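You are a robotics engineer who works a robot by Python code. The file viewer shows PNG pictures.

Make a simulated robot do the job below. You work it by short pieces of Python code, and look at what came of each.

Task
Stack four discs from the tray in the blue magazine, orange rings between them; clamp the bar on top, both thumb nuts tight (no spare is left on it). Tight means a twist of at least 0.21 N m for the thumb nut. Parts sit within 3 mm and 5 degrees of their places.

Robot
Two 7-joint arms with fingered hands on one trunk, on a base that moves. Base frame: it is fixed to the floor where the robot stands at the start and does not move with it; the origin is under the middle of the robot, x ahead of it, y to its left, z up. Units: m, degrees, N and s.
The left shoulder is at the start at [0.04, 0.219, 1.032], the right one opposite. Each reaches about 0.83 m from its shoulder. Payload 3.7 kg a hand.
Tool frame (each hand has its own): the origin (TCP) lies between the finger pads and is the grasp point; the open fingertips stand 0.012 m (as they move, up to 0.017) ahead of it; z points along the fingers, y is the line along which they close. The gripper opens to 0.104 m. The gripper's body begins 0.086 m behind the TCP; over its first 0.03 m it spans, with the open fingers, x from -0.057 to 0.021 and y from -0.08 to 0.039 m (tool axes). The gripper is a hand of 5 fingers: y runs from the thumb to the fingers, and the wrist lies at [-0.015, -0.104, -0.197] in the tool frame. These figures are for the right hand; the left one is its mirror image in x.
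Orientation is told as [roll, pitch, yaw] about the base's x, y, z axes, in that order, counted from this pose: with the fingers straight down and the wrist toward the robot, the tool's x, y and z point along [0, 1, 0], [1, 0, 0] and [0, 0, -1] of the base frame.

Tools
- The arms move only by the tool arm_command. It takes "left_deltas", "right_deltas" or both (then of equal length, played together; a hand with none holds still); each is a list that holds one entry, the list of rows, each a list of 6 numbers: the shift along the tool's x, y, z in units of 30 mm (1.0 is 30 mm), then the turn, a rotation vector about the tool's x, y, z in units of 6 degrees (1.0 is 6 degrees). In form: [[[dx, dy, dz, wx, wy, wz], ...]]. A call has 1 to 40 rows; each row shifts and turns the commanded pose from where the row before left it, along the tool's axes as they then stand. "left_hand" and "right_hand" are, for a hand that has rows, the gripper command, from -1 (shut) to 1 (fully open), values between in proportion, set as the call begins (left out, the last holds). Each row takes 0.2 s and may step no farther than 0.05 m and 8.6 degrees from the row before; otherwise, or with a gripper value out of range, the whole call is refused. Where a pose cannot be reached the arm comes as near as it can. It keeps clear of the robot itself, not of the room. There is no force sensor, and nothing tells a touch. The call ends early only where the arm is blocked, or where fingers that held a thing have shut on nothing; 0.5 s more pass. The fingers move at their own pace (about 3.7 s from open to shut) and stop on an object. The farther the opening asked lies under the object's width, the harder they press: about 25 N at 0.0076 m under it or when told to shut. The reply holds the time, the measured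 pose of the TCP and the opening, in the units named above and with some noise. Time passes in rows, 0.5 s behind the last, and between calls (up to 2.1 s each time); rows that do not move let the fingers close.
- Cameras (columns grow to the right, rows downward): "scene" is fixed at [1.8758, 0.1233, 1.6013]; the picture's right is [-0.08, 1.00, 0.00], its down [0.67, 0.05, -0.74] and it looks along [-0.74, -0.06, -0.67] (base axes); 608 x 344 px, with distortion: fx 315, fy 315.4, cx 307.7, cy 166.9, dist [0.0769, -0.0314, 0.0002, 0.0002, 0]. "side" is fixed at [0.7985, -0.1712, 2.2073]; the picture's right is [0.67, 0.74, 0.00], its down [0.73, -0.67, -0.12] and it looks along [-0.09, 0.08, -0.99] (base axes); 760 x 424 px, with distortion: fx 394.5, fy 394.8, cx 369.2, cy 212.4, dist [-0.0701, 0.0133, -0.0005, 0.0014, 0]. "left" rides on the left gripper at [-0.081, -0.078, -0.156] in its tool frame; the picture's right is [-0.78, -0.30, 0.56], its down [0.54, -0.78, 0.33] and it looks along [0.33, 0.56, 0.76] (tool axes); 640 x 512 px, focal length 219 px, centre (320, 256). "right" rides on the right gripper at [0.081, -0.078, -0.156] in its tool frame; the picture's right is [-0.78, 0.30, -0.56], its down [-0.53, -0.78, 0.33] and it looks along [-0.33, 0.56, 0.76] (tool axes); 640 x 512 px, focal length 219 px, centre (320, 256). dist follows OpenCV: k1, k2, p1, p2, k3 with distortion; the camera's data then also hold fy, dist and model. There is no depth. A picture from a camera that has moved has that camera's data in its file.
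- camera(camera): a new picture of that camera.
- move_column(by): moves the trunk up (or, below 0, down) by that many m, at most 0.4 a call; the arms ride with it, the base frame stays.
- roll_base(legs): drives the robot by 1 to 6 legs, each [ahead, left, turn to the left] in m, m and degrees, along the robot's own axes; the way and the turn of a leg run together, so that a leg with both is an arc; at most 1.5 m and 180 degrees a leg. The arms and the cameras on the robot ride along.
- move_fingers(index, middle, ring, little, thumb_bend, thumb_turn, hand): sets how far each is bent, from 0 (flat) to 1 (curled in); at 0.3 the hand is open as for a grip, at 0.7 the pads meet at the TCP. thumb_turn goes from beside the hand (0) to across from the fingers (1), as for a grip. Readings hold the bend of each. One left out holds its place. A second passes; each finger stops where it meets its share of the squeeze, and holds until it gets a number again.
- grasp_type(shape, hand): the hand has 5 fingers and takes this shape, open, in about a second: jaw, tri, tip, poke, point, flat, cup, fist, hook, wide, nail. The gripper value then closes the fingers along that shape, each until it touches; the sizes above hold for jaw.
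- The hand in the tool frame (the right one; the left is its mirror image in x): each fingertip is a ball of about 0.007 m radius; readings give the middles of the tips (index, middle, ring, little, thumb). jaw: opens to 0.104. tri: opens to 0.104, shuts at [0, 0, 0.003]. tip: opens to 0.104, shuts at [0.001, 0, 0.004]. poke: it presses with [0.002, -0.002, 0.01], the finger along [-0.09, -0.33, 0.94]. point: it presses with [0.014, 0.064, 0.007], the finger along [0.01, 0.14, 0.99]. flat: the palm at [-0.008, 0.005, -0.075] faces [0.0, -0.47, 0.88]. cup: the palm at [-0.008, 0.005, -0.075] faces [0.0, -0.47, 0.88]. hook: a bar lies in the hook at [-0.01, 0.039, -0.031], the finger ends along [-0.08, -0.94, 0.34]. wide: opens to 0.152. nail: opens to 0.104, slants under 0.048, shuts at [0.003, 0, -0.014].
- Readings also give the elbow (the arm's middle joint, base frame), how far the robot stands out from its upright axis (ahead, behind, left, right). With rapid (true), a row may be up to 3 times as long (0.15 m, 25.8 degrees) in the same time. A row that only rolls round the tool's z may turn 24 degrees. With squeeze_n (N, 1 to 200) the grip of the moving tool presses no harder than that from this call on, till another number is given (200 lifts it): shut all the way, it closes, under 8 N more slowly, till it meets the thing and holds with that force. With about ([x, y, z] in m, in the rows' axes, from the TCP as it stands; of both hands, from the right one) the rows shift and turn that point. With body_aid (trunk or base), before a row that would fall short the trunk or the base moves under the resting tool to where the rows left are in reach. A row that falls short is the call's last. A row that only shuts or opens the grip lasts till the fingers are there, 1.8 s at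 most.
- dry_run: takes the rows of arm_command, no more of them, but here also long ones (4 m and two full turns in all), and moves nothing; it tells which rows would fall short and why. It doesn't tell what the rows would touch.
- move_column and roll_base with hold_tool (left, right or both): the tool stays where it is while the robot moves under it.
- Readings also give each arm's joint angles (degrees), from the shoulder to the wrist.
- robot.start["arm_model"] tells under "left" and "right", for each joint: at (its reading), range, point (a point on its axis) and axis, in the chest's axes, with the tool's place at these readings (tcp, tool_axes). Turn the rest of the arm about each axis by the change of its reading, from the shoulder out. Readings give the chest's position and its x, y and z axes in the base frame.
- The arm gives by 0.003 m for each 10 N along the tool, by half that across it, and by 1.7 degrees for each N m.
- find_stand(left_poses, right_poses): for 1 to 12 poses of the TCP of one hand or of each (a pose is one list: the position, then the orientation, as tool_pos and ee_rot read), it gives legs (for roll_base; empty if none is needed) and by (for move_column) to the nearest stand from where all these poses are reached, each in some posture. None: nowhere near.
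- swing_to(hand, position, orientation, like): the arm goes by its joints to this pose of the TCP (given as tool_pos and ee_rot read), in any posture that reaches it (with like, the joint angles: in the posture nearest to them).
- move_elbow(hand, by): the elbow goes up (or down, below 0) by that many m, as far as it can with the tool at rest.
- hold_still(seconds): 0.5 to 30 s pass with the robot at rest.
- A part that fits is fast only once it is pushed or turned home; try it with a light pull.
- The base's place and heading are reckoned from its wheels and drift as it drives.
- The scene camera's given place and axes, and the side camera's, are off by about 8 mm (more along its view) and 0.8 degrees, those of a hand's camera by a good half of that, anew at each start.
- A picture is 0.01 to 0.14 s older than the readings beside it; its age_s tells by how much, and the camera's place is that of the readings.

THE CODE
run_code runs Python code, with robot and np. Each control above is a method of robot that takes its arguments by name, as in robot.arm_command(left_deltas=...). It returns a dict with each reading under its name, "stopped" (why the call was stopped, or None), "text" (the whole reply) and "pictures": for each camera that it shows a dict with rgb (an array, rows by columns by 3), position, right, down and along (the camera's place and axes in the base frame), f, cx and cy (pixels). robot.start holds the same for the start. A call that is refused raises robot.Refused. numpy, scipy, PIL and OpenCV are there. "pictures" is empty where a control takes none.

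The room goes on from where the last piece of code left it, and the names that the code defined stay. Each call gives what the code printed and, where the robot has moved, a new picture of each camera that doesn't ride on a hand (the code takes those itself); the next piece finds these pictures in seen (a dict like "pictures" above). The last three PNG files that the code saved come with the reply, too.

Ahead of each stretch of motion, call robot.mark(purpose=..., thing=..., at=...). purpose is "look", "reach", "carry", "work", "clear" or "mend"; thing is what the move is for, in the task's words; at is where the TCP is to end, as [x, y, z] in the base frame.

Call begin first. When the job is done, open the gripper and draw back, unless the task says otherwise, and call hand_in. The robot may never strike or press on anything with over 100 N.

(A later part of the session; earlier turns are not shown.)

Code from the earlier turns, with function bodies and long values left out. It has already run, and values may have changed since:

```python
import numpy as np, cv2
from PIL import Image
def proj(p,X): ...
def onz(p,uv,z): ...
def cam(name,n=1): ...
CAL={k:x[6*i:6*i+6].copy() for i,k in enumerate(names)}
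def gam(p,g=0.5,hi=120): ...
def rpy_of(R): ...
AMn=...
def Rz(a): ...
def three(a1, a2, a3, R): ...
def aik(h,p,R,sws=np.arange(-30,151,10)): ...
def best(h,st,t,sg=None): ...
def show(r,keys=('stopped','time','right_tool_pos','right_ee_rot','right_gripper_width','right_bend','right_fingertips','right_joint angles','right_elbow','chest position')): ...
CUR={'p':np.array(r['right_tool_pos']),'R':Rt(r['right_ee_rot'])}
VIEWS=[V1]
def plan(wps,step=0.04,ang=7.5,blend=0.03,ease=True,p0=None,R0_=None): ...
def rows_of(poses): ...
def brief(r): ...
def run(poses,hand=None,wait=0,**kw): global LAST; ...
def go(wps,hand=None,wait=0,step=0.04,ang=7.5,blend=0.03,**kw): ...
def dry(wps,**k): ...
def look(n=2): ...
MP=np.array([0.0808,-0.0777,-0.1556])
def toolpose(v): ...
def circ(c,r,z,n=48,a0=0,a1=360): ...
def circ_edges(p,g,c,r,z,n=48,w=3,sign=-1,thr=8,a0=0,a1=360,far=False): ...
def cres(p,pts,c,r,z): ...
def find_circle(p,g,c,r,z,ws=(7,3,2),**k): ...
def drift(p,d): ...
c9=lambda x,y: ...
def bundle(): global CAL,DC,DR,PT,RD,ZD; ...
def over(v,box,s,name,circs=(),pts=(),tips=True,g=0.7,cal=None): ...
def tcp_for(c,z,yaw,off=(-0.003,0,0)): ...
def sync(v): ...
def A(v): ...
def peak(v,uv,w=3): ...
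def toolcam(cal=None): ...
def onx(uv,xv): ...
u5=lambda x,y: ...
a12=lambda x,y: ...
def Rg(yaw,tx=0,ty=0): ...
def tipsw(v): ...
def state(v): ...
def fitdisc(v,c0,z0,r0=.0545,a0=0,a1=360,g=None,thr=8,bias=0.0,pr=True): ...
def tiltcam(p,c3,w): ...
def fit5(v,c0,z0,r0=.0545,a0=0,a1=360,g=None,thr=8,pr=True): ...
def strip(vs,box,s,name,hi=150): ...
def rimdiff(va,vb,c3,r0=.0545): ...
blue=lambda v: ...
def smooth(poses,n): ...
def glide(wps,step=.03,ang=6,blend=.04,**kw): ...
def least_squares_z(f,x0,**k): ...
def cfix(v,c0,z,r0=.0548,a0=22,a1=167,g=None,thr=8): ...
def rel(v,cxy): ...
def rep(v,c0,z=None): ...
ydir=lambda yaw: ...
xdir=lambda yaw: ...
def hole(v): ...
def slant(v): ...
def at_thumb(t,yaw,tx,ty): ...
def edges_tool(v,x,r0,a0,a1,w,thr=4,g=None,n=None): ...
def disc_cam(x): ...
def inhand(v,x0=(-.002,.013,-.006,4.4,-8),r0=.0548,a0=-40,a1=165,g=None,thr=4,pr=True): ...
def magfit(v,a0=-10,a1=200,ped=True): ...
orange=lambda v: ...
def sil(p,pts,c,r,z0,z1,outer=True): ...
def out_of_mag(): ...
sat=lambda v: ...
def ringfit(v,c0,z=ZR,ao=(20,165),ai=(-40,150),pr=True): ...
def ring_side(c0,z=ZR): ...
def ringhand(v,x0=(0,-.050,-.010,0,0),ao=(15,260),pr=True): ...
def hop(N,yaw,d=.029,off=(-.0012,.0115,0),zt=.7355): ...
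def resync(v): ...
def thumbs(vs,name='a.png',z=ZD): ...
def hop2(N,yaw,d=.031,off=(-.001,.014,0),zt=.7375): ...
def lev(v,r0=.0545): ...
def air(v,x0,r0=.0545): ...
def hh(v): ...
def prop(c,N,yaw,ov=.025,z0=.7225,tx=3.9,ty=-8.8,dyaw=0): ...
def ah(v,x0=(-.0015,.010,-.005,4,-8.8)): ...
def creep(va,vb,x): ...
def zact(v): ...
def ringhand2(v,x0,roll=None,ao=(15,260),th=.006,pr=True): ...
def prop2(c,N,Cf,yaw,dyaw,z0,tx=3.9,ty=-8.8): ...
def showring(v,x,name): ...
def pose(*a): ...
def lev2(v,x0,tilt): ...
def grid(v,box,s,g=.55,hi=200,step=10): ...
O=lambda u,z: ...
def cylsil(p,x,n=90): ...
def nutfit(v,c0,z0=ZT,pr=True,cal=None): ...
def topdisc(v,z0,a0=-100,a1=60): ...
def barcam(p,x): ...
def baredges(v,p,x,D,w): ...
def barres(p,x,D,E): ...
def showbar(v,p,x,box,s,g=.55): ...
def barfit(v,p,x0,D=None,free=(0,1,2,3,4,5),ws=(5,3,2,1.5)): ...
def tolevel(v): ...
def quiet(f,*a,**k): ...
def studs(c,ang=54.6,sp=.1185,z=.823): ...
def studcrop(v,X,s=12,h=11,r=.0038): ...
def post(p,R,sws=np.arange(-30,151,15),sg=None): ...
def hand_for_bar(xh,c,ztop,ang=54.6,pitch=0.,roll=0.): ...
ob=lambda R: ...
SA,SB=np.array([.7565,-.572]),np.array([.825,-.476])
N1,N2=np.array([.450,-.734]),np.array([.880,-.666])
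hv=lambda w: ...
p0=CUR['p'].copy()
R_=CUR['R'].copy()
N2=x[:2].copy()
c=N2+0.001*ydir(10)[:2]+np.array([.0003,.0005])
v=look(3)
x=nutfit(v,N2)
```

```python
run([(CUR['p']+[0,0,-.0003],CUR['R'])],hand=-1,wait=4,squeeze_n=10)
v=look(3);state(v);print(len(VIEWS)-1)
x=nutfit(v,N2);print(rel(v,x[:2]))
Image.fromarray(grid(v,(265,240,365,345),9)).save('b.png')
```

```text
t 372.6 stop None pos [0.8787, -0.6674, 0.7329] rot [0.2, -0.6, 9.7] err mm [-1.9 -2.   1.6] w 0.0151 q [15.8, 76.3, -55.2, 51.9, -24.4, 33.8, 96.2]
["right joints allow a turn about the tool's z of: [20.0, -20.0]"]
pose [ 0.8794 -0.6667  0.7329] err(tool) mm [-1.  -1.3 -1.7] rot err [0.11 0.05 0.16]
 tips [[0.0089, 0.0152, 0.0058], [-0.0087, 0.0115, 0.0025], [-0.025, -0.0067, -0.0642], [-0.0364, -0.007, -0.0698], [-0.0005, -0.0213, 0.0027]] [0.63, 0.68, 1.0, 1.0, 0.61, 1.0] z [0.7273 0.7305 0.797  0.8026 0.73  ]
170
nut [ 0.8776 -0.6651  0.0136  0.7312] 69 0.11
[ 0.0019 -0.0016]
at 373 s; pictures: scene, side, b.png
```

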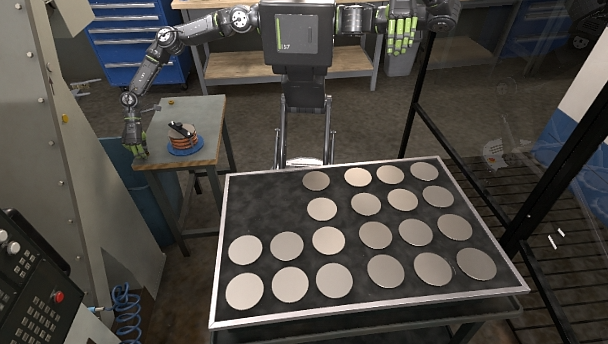

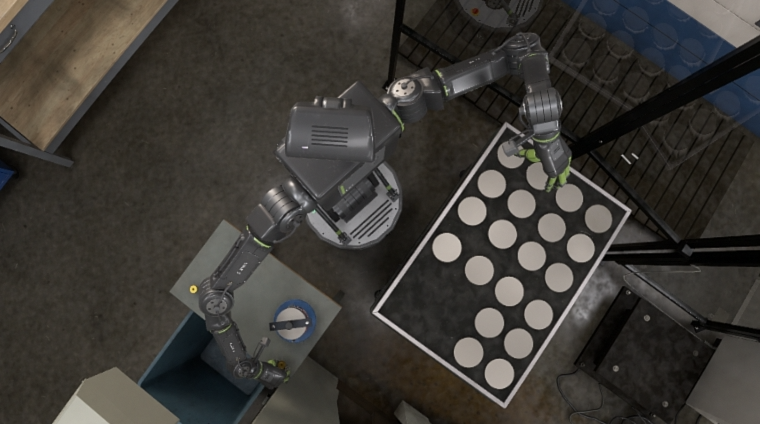

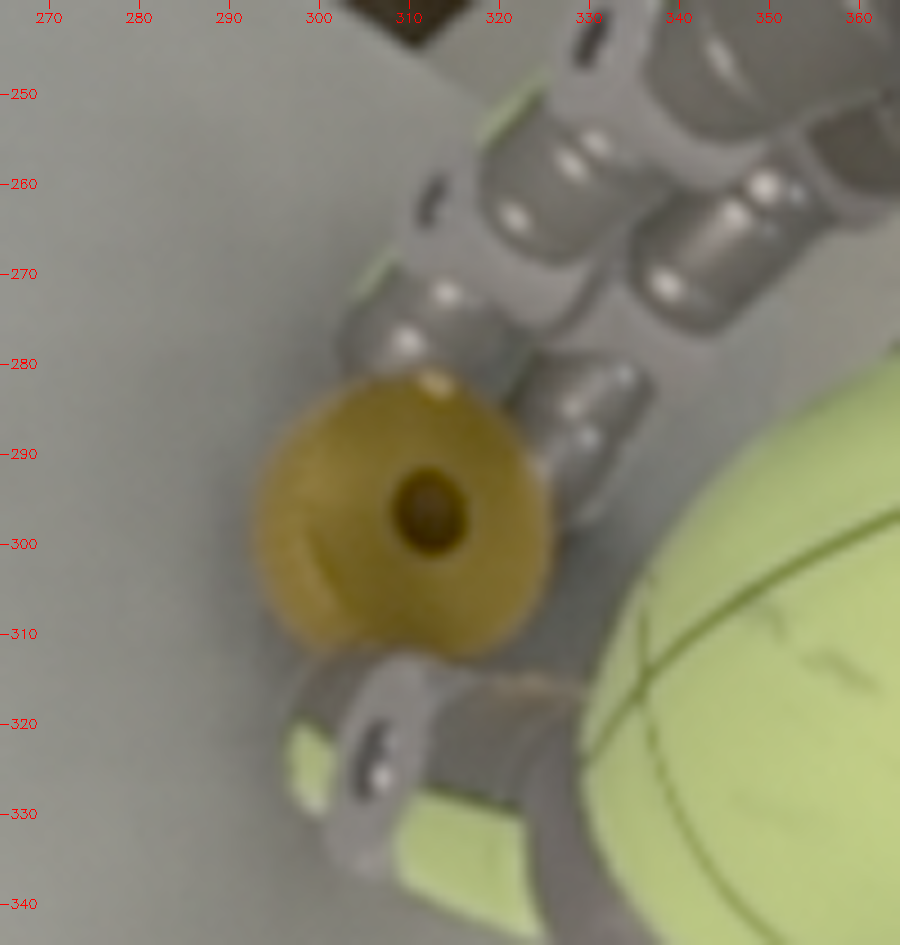

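```python
robot.mark(purpose="carry",thing="thumb nut",at=[0.7565,-0.572,0.835])
vg=v
p0=CUR['p'].copy();R_=CUR['R'].copy()
run([(p0+[0,0,d],R_) for d in(.001,.003,.006,.010)])
v=look(3);state(v);print(len(VIEWS)-1)
x=nutfit(v,N2,zact(v)-.012);print(rel(v,x[:2]))
Image.fromarray(np.hstack([grid(a,(275,255,355,335),9) for a in(vg,v)])).save('b.png')
```

```text
t 373.9 stop None pos [0.8802, -0.6671, 0.7382] rot [0.2, -0.8, 9.9] err mm [-0.4 -1.7 -3.1] w 0.0147 q [15.1, 77.7, -55.0, 53.9, -23.6, 33.2, 96.4]
["right joints allow a turn about the tool's z of: [20.0, -30.0]"]
pose [ 0.8806 -0.6659  0.7392] err(tool) mm [-0.4 -0.1  2.1] rot err [-0.06  0.17 -0.04]
 tips [[0.0089, 0.0152, 0.0058], [-0.0094, 0.0119, 0.0035], [-0.025, -0.0038, -0.0659], [-0.0372, -0.006, -0.0701], [-0.0006, -0.0216, 0.0037]] [0.63, 0.66, 1.0, 1.0, 0.62, 1.0] z [0.7336 0.7358 0.805  0.8091 0.7352]
171
nut [ 0.879  -0.6638  0.0135  0.7372] 71 0.11
[ 0.0023 -0.0012]
at 374 s; pictures: scene, side, b.png
```

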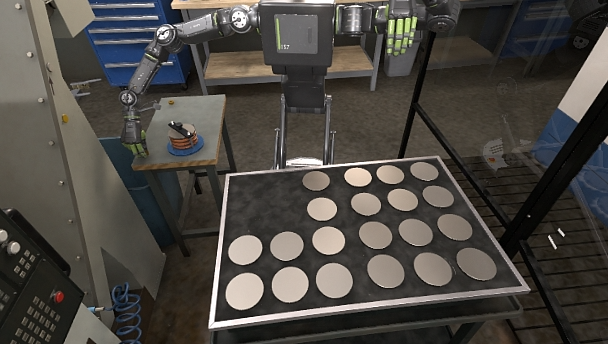

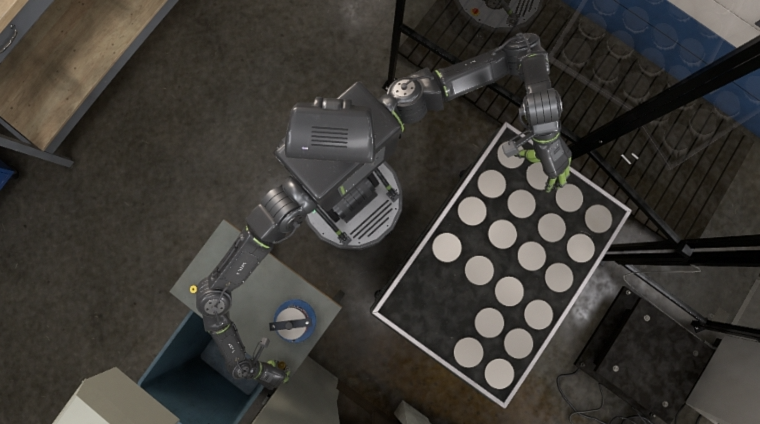

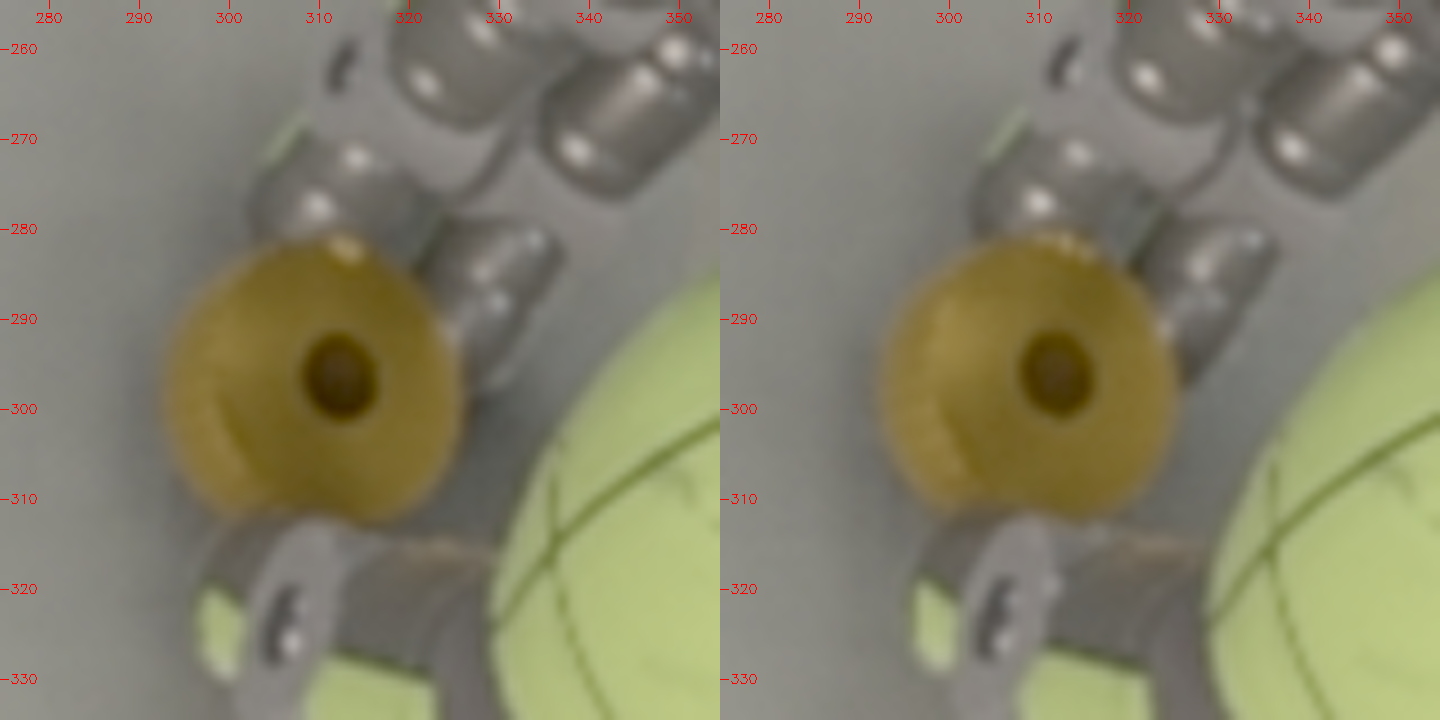

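```python
vl=v
from scipy.interpolate import PchipInterpolator as PC
def ypath(keys,n,tx=0,ty=0):
    """keys: (s,x,y,z,yaw[,tx,ty]); smooth start/stop; n rows"""
    K=np.array([list(k)+([tx,ty] if len(k)==5 else []) for k in keys],float);f=PC(K[:,0],K[:,1:])
    w=np.minimum(1,np.minimum(np.arange(n)+.7,n-np.arange(n)-.3)/3.);t=K[0,0]+np.cumsum(w)/w.sum()*(K[-1,0]-K[0,0])
    return [(a[:3],Rg(*a[3:])) for a in f(np.minimum(t,K[-1,0]))]
def mx(poses):
    r=np.array(rows_of(poses));return np.linalg.norm(r[:,:3],axis=1).max()*30,np.linalg.norm(r[:,3:],axis=1).max()*6
p0=CUR['p']
for S,nm in((SB,'B'),(SA,'A')):
  for ye in(240,270,300):
    ps=ypath([(0,*p0,10),(.2,p0[0]-.004,p0[1]+.015,.83,28),(.33,.86,-.60,.875,70),(.7,S[0]+.006,S[1]-.02,.875,70+(ye-70)*.57),(1,*S,.86,ye)],40,-.7)
    print(nm,ye,mx(ps));print(robot.dry_run(right_deltas=[rows_of(ps)])['text'])
```

```text
B 240 (np.float64(16.942996807716465), np.float64(10.129136859266625))
every row is in reach
right fingertips at the last pose, as now bent (base frame): [[0.825, -0.495, 0.854], [0.811, -0.483, 0.855], [0.805, -0.461, 0.925], [0.796, -0.453, 0.928], [0.835, -0.459, 0.854]]
B 270 (np.float64(16.94299680771646), np.float64(10.02765043327939))
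every row is in reach
right fingertips at the last pose, as now bent (base frame): [[0.834, -0.492, 0.854], [0.816, -0.489, 0.855], [0.8, -0.472, 0.924], [0.788, -0.47, 0.928], [0.825, -0.456, 0.854]]
B 300 (np.float64(16.94299680771646), np.float64(10.102535867318123))
every row is in reach
right fingertips at the last pose, as now bent (base frame): [[0.84, -0.486, 0.854], [0.823, -0.492, 0.855], [0.801, -0.485, 0.925], [0.789, -0.49, 0.929], [0.814, -0.459, 0.854]]
A 240 (np.float64(18.470227885998998), np.float64(10.129136859266625))
every row is in reach
right fingertips at the last pose, as now bent (base frame): [[0.757, -0.59, 0.853], [0.743, -0.579, 0.854], [0.737, -0.556, 0.924], [0.728, -0.549, 0.928], [0.767, -0.555, 0.854]]
A 270 (np.float64(18.470227885999), np.float64(10.02765043327939))
every row is in reach
right fingertips at the last pose, as now bent (base frame): [[0.766, -0.588, 0.853], [0.748, -0.585, 0.854], [0.732, -0.568, 0.924], [0.72, -0.566, 0.928], [0.757, -0.552, 0.854]]
A 300 (np.float64(18.470227885999), np.float64(10.102535867318123))
every row is in reach
right fingertips at the last pose, as now bent (base frame): [[0.772, -0.582, 0.853], [0.755, -0.588, 0.854], [0.733, -0.582, 0.924], [0.721, -0.586, 0.928], [0.746, -0.555, 0.854]]
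at 374 s; pictures: scene, side
```

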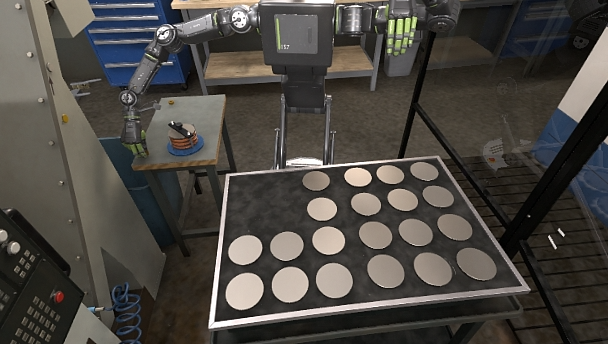

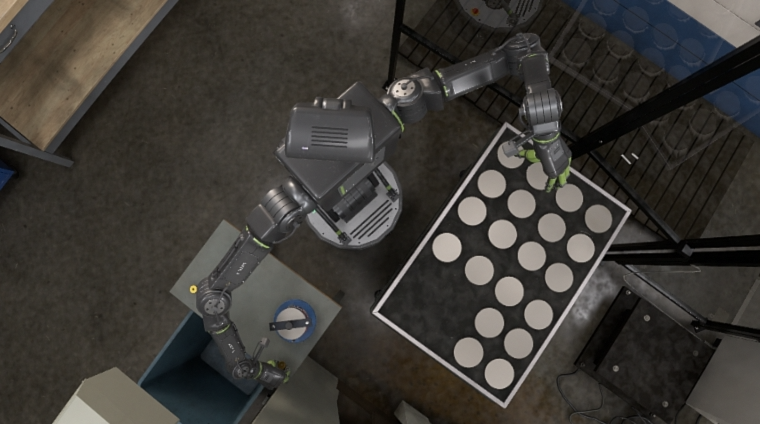

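```python
def ypath(keys,step=.025,ang=8.3,tx=0,ty=0,ramp=3.):
    """keys: (x,y,z,yaw[,tx,ty]); smooth path with soft start/stop"""
    K=np.array([list(k)+([tx,ty] if len(k)==4 else []) for k in keys],float)
    dist=lambda D:np.hypot(np.linalg.norm(D[:,:3],axis=1)/step,np.linalg.norm(D[:,3:],axis=1)/ang)
    s=np.r_[0,np.cumsum(dist(np.diff(K,axis=0)))];f=PC(s,K);u=np.linspace(0,s[-1],600);S=np.r_[0,np.cumsum(dist(np.diff(f(u),axis=0)))]
    for n in range(1,200):
        w=np.minimum(1,np.minimum(np.arange(n)+.7,n-np.arange(n)-.3)/ramp)
        if w.sum()>=S[-1]:break
    return [(a[:3],Rg(*a[3:])) for a in f(np.interp(np.cumsum(w)/w.sum()*S[-1],S,u))]
NO=np.array([.0024,-.0015])
def tcpn(c,yaw,no): return np.array(c)-no[0]*xdir(yaw)[:2]-no[1]*ydir(yaw)[:2]
e=tcpn(SB,270,NO)
ps=ypath([(*p0,10),(p0[0]-.004,p0[1]+.012,.82,26),(.86,-.60,.872,70),(SB[0]+.006,SB[1]-.025,.872,180),(*e,.856,270)],tx=-.7)
print(len(ps),mx(ps));t=robot.dry_run(right_deltas=[rows_of(ps)])['text'];print(t)
assert t.startswith('every')
robot.mark(purpose="carry",thing="thumb nut",at=[float(e[0]),float(e[1]),0.835])
run(ps)
v=look(3);state(v);print(len(VIEWS)-1)
x=nutfit(v,SB,zact(v)-.012);print(rel(v,x[:2]))
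Image.fromarray(cv2.resize(gam(v,.6,200).astype(np.uint8),None,fx=2,fy=2,interpolation=cv2.INTER_CUBIC)).save('c.png')
Image.fromarray(np.hstack([grid(a,(265,255,355,335),9,hi=255) for a in(vl,v)])).save('b.png')
```

```text
38 (np.float64(20.980403412649025), np.float64(8.124290555197751))
every row is in reach
right fingertips at the last pose, as now bent (base frame): [[0.831, -0.493, 0.85], [0.813, -0.49, 0.851], [0.797, -0.474, 0.921], [0.785, -0.471, 0.925], [0.822, -0.457, 0.85]]
t 382.0 stop None pos [0.8225, -0.4777, 0.8564] rot [0.0, -0.6, -89.7] err mm [-0.1 -0.2  0.4] w 0.015 q [50.4, 83.5, -79.2, 127.6, -136.6, 98.9, -40.6]
["right joints allow a turn about the tool's z of: [360.0, -200.0]"]
pose [ 0.8245 -0.4797  0.856 ] err(tool) mm [ 1.9  2.2 -0. ] rot err [ 0.11 -0.17 -0.37]
 tips [[0.0089, 0.0152, 0.0058], [-0.0094, 0.0119, 0.0035], [-0.025, -0.0038, -0.0659], [-0.0372, -0.006, -0.0701], [-0.0006, -0.0216, 0.0037]] [0.63, 0.66, 1.0, 1.0, 0.61, 1.0] z [0.8504 0.8527 0.922  0.9262 0.8521]
172
nut [ 0.8273 -0.4784  0.0132  0.8551] 80 0.22
[ 0.0027 -0.0013]
at 382 s; pictures: scene, side, c.png, b.png
```

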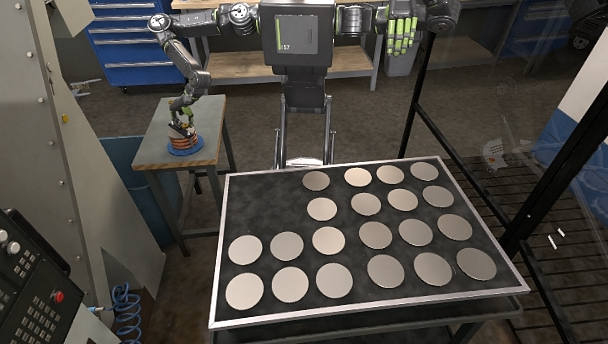

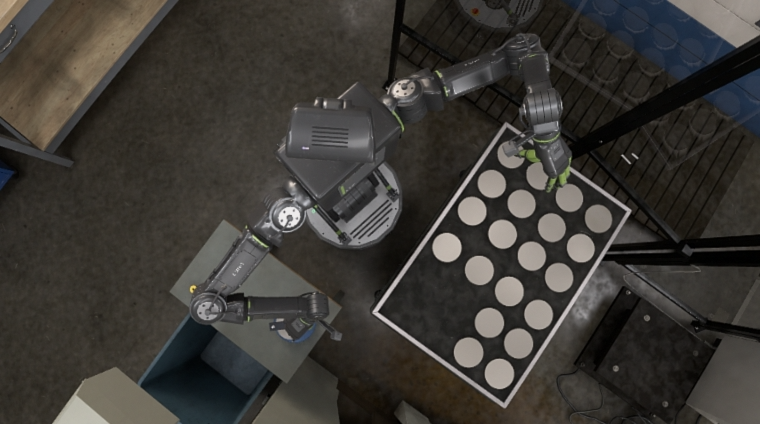

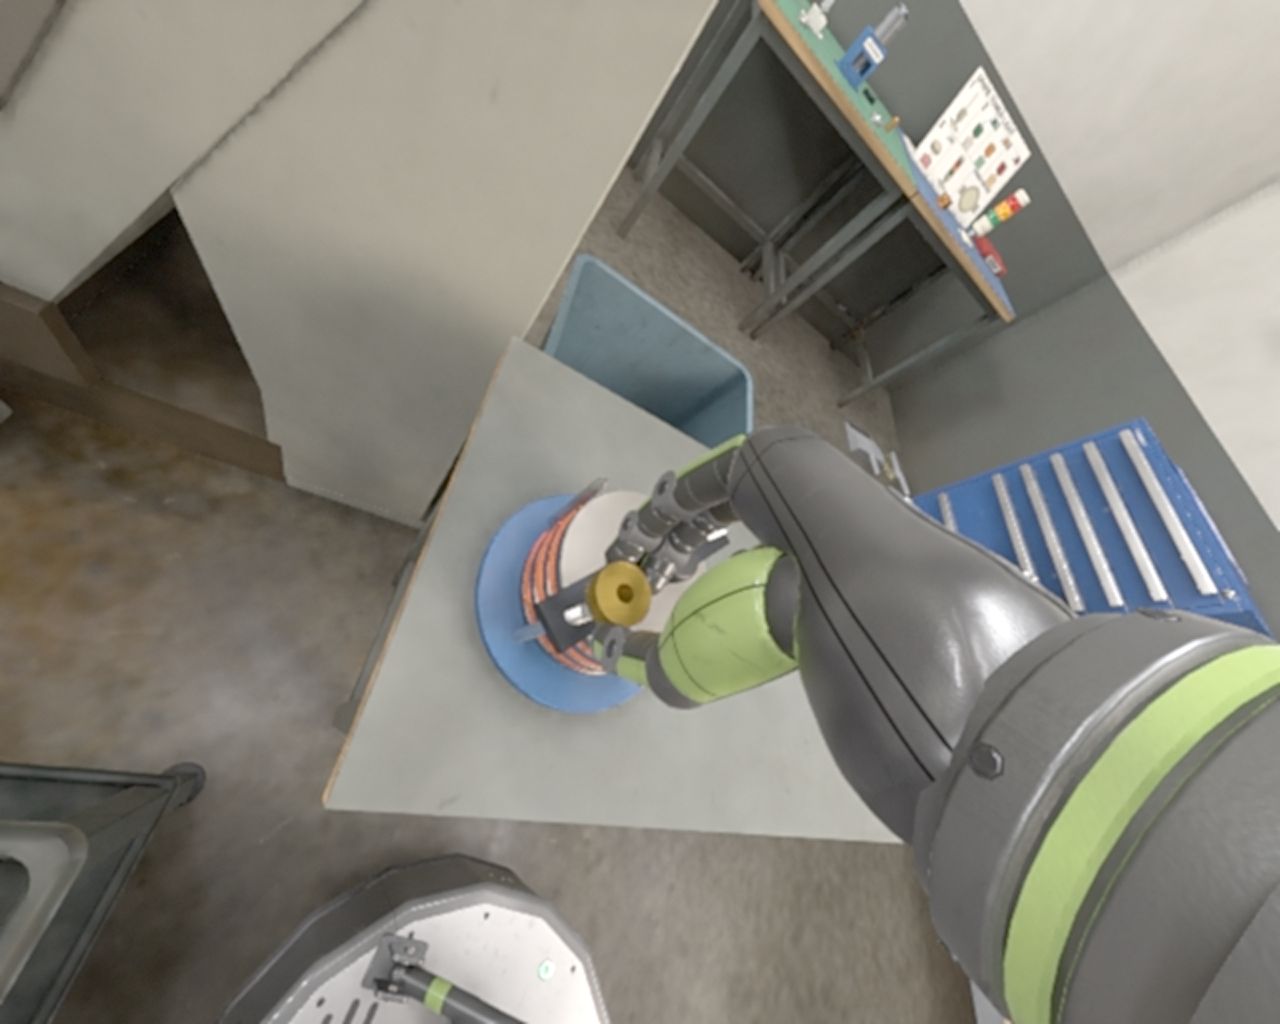

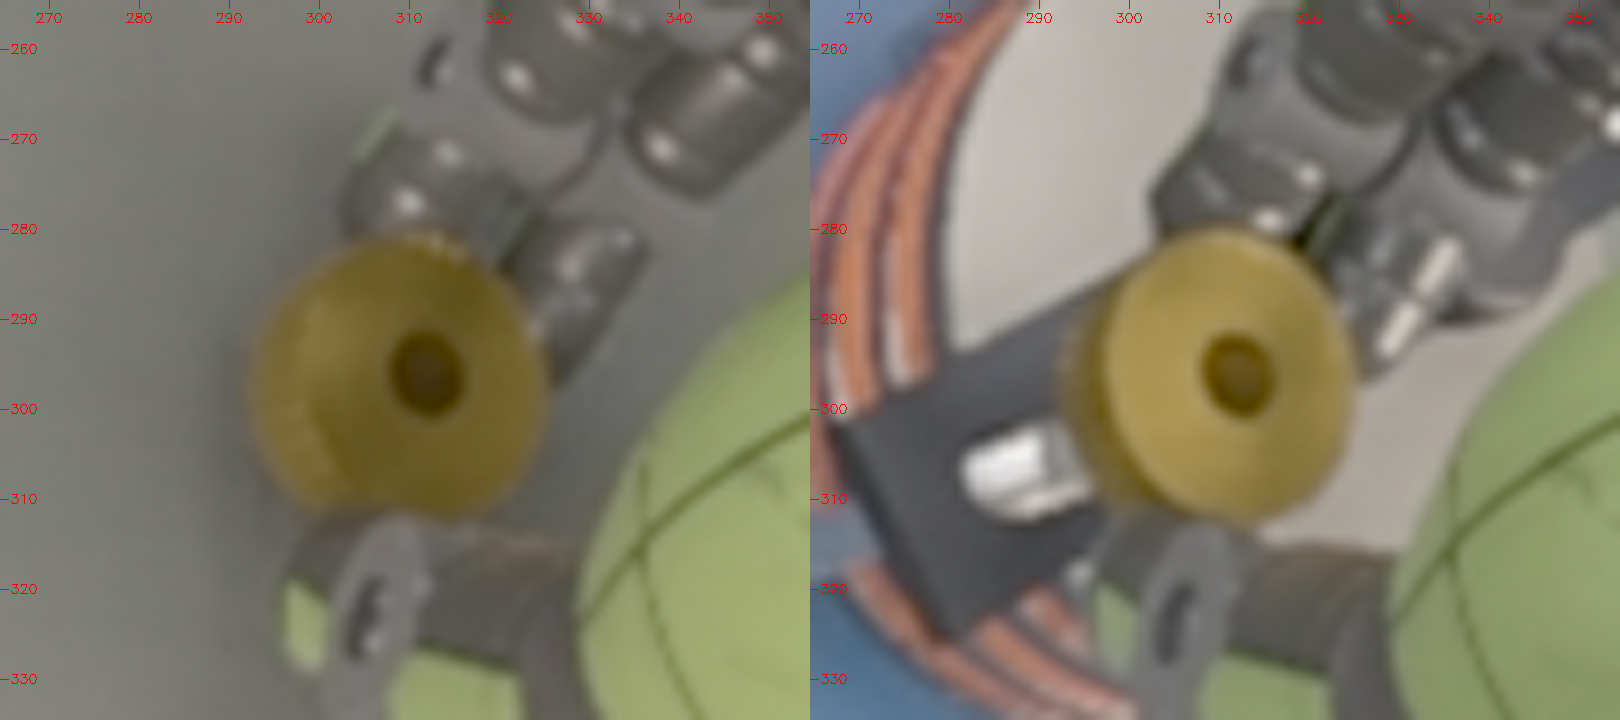

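```python
print(MP,CAL['right'],DR)
for i in range(150,173):
    w=VIEWS[i];p_,R_=toolpose(w);print(i,round(rpy_of(R_)[2]),((p_-w['rd']['right_tool_pos'])*1e3).round(1),((p_-w['cmd'][0])*1e3).round(1))
for k in range(4):
    w=cam('right',1);print(toolpose(w)[0],rpy_of(toolpose(w)[1]))
r=robot.camera(camera='right');print(r.keys());print(r['text'])
print(magfit(v))
```

```text
[ 0.0808 -0.0777 -0.1556] [ 0.0009  0.0006  0.0018 -0.0021  0.0097  0.0032] [ 0.0052 -0.0015  0.0033]
150 20 [1.6 0.8 1.2] [1.7 2.3 3.4]
151 20 [1.6 0.8 1.2] [1.7 2.3 3.4]
152 20 [1.6 0.8 1.2] [1.5 2.2 3.3]
153 20 [-0.3  0.1  0.5] [-0.4  1.1 -0.2]
154 20 [-0.3  0.1  0.5] [-0.4  1.1 -0.2]
155 20 [ 1.5 -0.1  0.2] [ 1.1  1.  -0.6]
156 19 [-0.7 -0.1 -0.8] [ 0.8  0.2 -1.3]
157 19 [1.3 0.7 0.9] [1.6 1.4 0.2]
158 17 [ 0.4 -0.1  1. ] [ 0.8 -0.  -0.2]
159 -24 [ 2.2 -1.1 -0.1] [ 0.1 -1.4 -0.5]
160 -24 [ 0.3 -0.1  1.3] [ 1.2  0.4 -0.7]
161 -24 [1.6 0.5 0.4] [ 1.  -0.2  0.4]
162 -24 [ 1.  -0.6 -1.6] [-0.  -0.9 -1.8]
163 30 [-0.9 -0.5  0.8] [-0.5 -1.   0.5]
164 29 [-0.1 -0.2  1. ] [ 0.9 -1.6 -0. ]
165 30 [-0.8  0.9  0.6] [-0.8  0.3 -0.7]
166 30 [-1.  -0.8  0.7] [-0.1 -1.1  4.3]
167 30 [-1.  -0.8  0.7] [-0.1 -1.1  4.3]
168 10 [ 0.3 -0.9  0.9] [-0.3 -1.  -0.2]
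169 10 [0.9 0.6 0.1] [-0.5 -0.9  1.1]
170 10 [0.7 0.7 0. ] [-1.1 -1.3  1.6]
171 10 [0.4 1.2 1. ] [ 0.  -0.4 -2.1]
172 -90 [ 2.  -2.  -0.4] [ 1.9 -2.2  0. ]
[ 0.8245 -0.4797  0.856 ] [ -0.1733  -0.5875 -89.6282]
[ 0.8245 -0.4797  0.856 ] [ -0.1733  -0.5875 -89.6282]
[ 0.8245 -0.4797  0.856 ] [ -0.1733  -0.5875 -89.6282]
[ 0.8245 -0.4797  0.856 ] [ -0.1733  -0.5875 -89.6282]
dict_keys(['stopped', 'text', 'taken', 'pictures'])
taken
mag [ 0.7942 -0.5234] 0.0777 67 0.22 rel [-30.7  43.5]
mag [ 0.7911 -0.5225] 0.0504 38 0.36 rel [-33.7  42.5]
[(array([ 0.7942, -0.5234]), np.float64(0.07774051067204428), array([[285.725 , 246.4329],
       [283.7209, 246.5816],
       [281.727 , 246.744 ],
       [279.7388, 246.9529],
       [277.7655, 247.3092],
       [275.795 , 247.6761],
       [273.8236, 248.0748],
       [271.8648, 248.579 ],
       [269.9063, 249.1346],
       [267.9402, 249.7313],
       [266.0287, 250.5276],
       [264.1335, 251.4024],
       [262.3309, 252.4938],
       [260.5196, 253.5941],
       [258.7672, 254.821 ],
       [257.1038, 256.1992],
       [255.373 , 257.5221],
       [253.7166, 258.977 ],
       [252.0988, 260.5151],
       [250.5146, 262.1306],
       [249.2052, 264.0166],
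       [247.6999, 265.7784],
       [246.2445, 267.6297],
       [244.9994, 269.6621],
       [243.936 , 271.829 ],
       [242.8565, 274.0154],
       [241.9222, 276.3   ],
       [240.9441, 278.6011],
       [239.9872, 280.9545],
       [239.2713, 283.4214],
       [238.7211, 285.9594],
       [238.2848, 288.5456],
       [237.915 , 291.1679],
       [237.4848, 293.8178],
       [237.1757, 296.5162],
       [237.2329, 299.2498],
       [237.329 , 302.0008],
       [237.6295, 304.7541],
       [238.0364, 307.5068],
       [238.3099, 310.3026],
       [238.8879, 313.0591],
       [239.7231, 315.7569],
       [240.6786, 318.4156],
       [241.8393, 320.9922],
       [243.0417, 323.5379],
       [244.3282, 326.0333],
       [245.6248, 328.5156],
       [247.0622, 330.9104],
       [248.6939, 333.1636],
       [250.2472, 335.4558],
       [252.0318, 337.5524],
       [253.8067, 339.6344],
       [255.7371, 341.5458],
       [257.5967, 343.5102],
       [259.6531, 345.2299],
       [261.9255, 346.6191],
       [264.0886, 348.0954],
       [266.2482, 349.5395],
       [268.4817, 350.8191],
       [270.8146, 351.8418],
       [273.1824, 352.6938],
       [275.4846, 353.639 ],
       [277.8402, 354.3567],
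       [280.2199, 354.8756],
       [282.557 , 355.5023],
       [284.9374, 355.7329],
       [287.2968, 355.8605]]), np.float64(0.22047768491601075)), (array([ 0.7911, -0.5225]), np.float64(0.05038565761842145), array([[277.0788, 268.5179],
       [271.2639, 272.2901],
       [270.4525, 273.5011],
       [269.7773, 274.8165],
       [261.259 , 293.8499],
       [261.2387, 295.4718],
       [261.275 , 297.0986],
       [261.3794, 298.7278],
       [261.5617, 300.3551],
       [261.8932, 301.9683],
       [262.1407, 303.5867],
       [262.5036, 305.1884],
       [262.9659, 306.7668],
       [263.4144, 308.3444],
       [263.913 , 309.9072],
       [264.5622, 311.416 ],
       [265.4819, 312.8041],
       [267.0813, 317.4587],
       [268.2976, 318.6213],
       [269.2662, 319.9054],
       [270.1822, 321.213 ],
       [271.2041, 322.4284],
       [272.2917, 323.5701],
       [273.355 , 324.7165],
       [274.3962, 325.8776],
       [275.4565, 327.0188],
       [276.5408, 328.1374],
       [277.7985, 329.0198],
       [279.0753, 329.8484],
       [280.313 , 330.7251],
       [281.5485, 331.6109],
       [282.8314, 332.4132],
       [284.1604, 333.117 ],
       [285.5168, 333.7537],
       [286.8948, 334.3324],
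       [288.3098, 334.7765],
       [289.7339, 335.1752],
       [291.1773, 335.4479]]), np.float64(0.36173829613389213))]
at 382 s; pictures: none, as the robot has not moved
```

```python
p=A(v)
for u,z in(((292.9,305.6),.824),((285.2,308.0),.808)):
    X=onz(p,u,z);X=np.ravel(X);print(X,rel(v,X[:2])*1e3)
X=np.ravel(onz(p,(312.1,296.3),.856-.0016));print('nut hole',X,rel(v,X[:2])*1e3)
def ov(v,box,s,curves,hi=255,g=.7):
    im=grid(v,box,s,g=g,hi=hi,step=5);p=A(v)
    for C,col in curves:
        for q in proj(p,C): cv2.circle(im,tuple(int(round(a)) for a in(q-box[:2]+.5)*s-.5),1,col,-1)
    return im
c=X[:2]
Image.fromarray(ov(v,(272,275,332,322),20,[(circ(c,.0135,.8544,60),(255,0,0)),(circ(c,.0135,.8444,60),(0,0,255)),(circ(c,.004,.8544,30),(255,0,0)),(circ(c,.004,.823,30),(0,255,0)),(circ(c,.004,.808,30),(0,255,255))])).save('b.png')
```

```text
[ 0.8278 -0.4745  0.824 ] [ 3.3319 -5.2043]
[ 0.8281 -0.4747  0.808 ] [ 3.5581 -4.965 ]
nut hole [ 0.827  -0.478   0.8544] [ 2.4989 -1.746 ]
at 382 s; pictures: b.png
```

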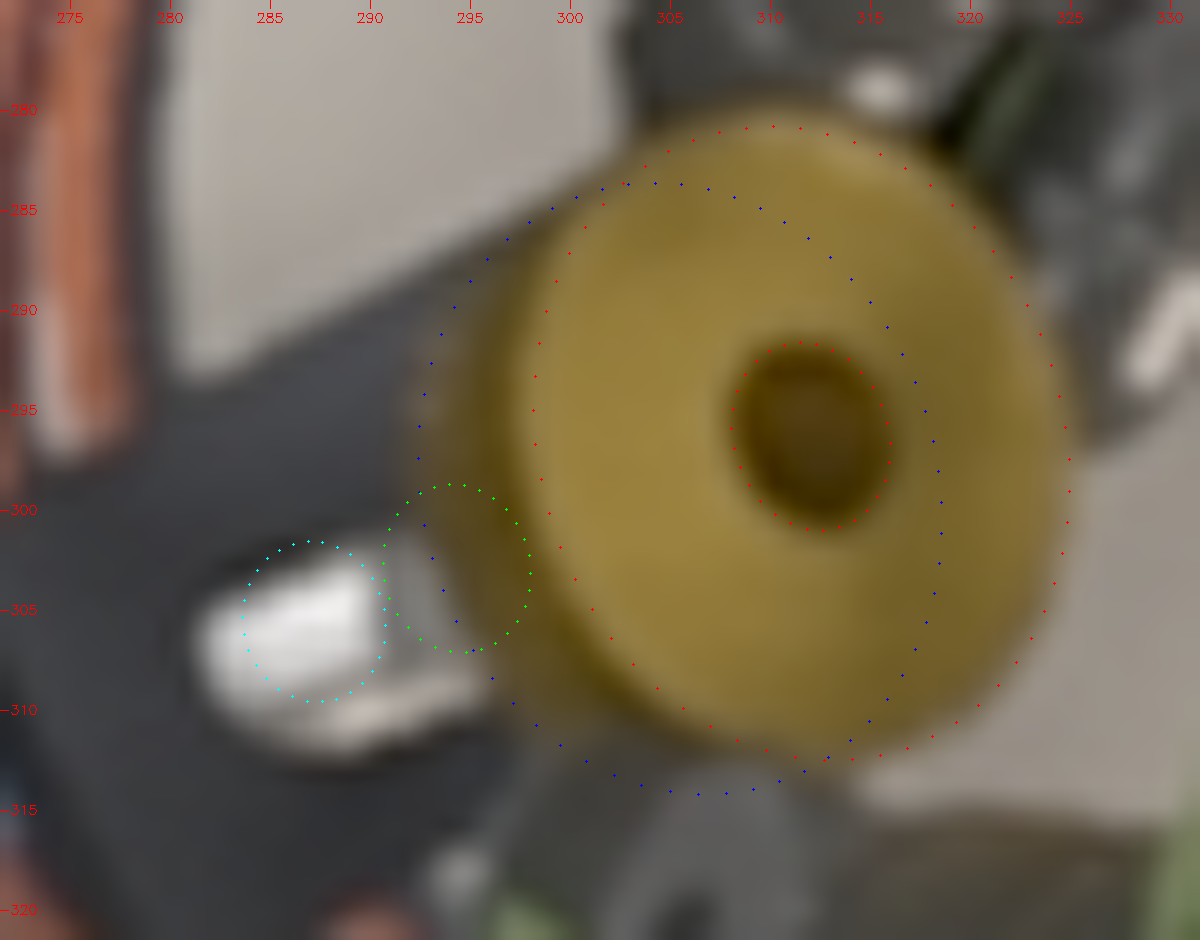

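```python
NO=np.array([.0026,-.0018])
q=CUR['p']+[.0009,.0032,0];q[2]=.843
glide([(q,Rg(270,-.7))],step=.012)
v=look(3);state(v);print(len(VIEWS)-1)
def nutov(v,name='b.png',dz=.0016,zb=.808):
    p,R=toolpose(v);yaw=rpy_of(R)[2];c=p[:2]+NO[0]*xdir(yaw)[:2]+NO[1]*ydir(yaw)[:2];zt=p[2]-dz
    Image.fromarray(ov(v,(277,272,337,322),20,[(circ(c,.014,zt,60),(255,0,0)),(circ(c,.014,zt-.01,60),(0,0,255)),(circ(c,.004,zt,30),(255,0,0)),(circ(c,.004,.823,30),(0,255,0)),(circ(c,.004,zb,30),(0,255,255))])).save(name)
nutov(v);m=magfit(v)
```

```text
t 383.4 stop None pos [0.8231, -0.4757, 0.8414] rot [-0.1, -0.6, -90.0] err mm [-0.4 -1.4 -1.6] w 0.015 q [49.0, 81.8, -80.1, 126.3, -138.1, 98.3, -39.0]
["right joints allow a turn about the tool's z of: [360.0, -100.0]"]
pose [ 0.8239 -0.4753  0.8415] err(tool) mm [0.4 1.  1.5] rot err [ 0.14 -0.11 -0.14]
 tips [[0.0089, 0.0152, 0.0058], [-0.0094, 0.0119, 0.0035], [-0.025, -0.0038, -0.0659], [-0.0372, -0.006, -0.0701], [-0.0006, -0.0216, 0.0037]] [0.63, 0.66, 1.0, 1.0, 0.61, 1.0] z [0.8359 0.8382 0.9074 0.9116 0.8376]
173
mag [ 0.7934 -0.522 ] 0.0775 66 0.28 rel [-30.6  46.6]
mag [ 0.7876 -0.5268] 0.0556 44 0.21 rel [-36.4  51.4]
at 383 s; pictures: scene, side, b.png
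```

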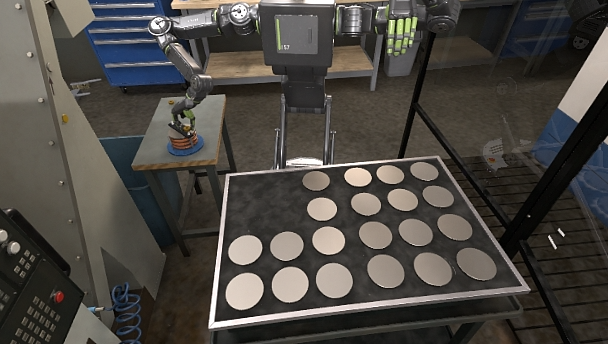

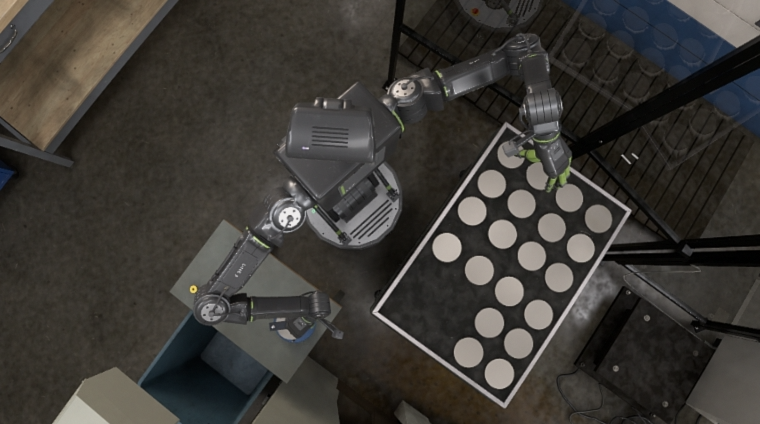

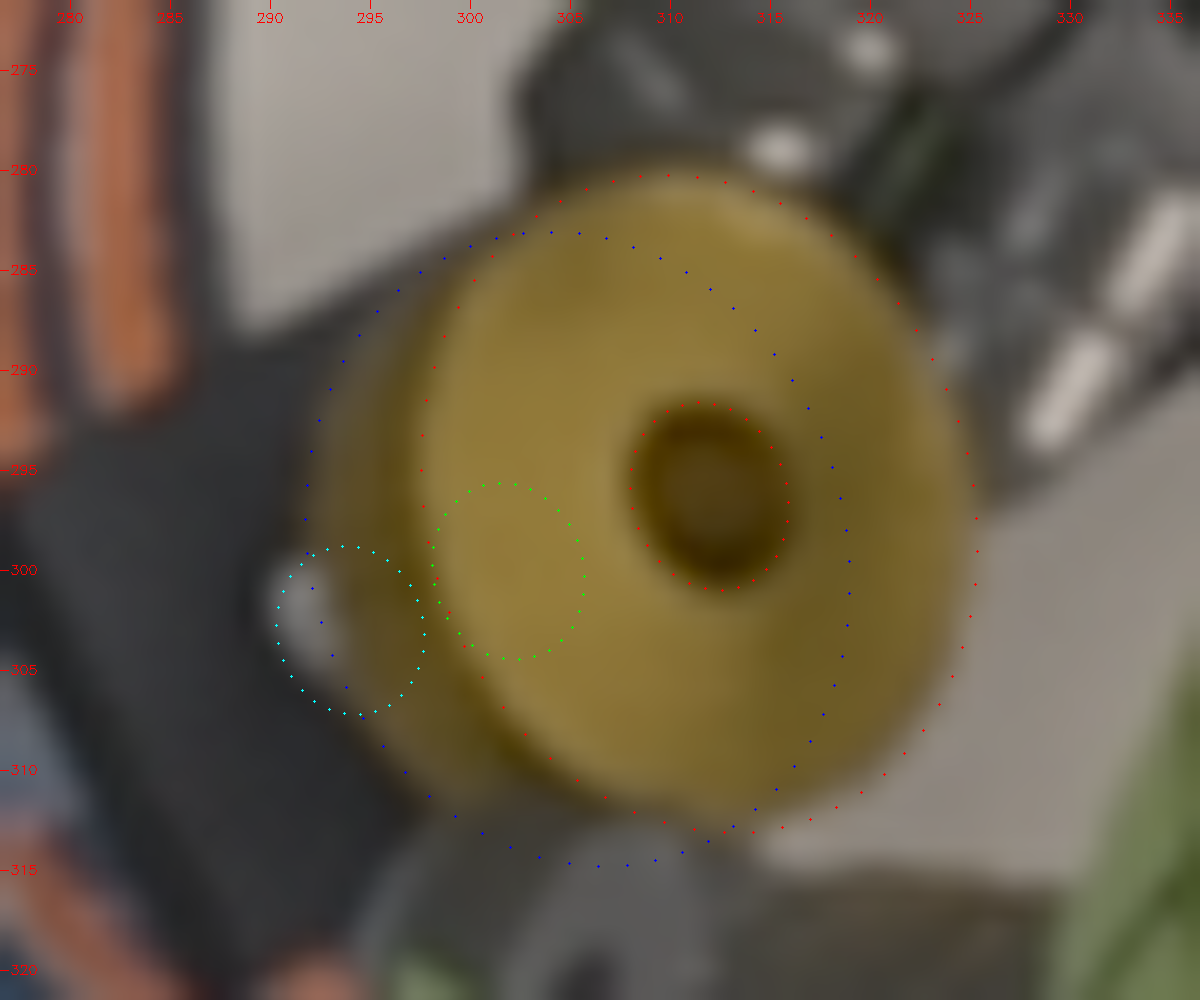

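```python
vh=v
q=CUR['p'].copy();q[2]=.8335
glide([(q,Rg(270,-.7))],step=.006)
v=look(3);state(v);print(len(VIEWS)-1)
nutov(v);m=magfit(v)
strip([vh,v],(255,255,345,345),8,'c.png',255)
```

```text
t 384.8 stop None pos [0.8239, -0.4749, 0.836] rot [-0.1, -0.8, -89.9] err mm [ 0.4 -0.6  2.5] w 0.0149 q [48.3, 81.1, -80.4, 125.6, -138.9, 97.8, -38.6]
["right joints allow a turn about the tool's z of: [360.0, -100.0]"]
pose [ 0.824  -0.4742  0.837 ] err(tool) mm [ 0.5 -0.1 -3.5] rot err [ 0.    0.   -0.12]
 tips [[0.0088, 0.0144, 0.004], [-0.0096, 0.0109, 0.0038], [-0.025, -0.0038, -0.0659], [-0.0372, -0.006, -0.0701], [-0.0015, -0.0214, 0.0032]] [0.64, 0.67, 1.0, 1.0, 0.64, 1.0] z [0.8331 0.8333 0.9028 0.907  0.8335]
174
mag [ 0.7928 -0.5218] 0.0779 68 0.3 rel [-31.3  47.6]
mag [ 0.7844 -0.5302] 0.0597 57 0.27 rel [-39.7  56. ]
at 385 s; pictures: scene, side, b.png, c.png
```

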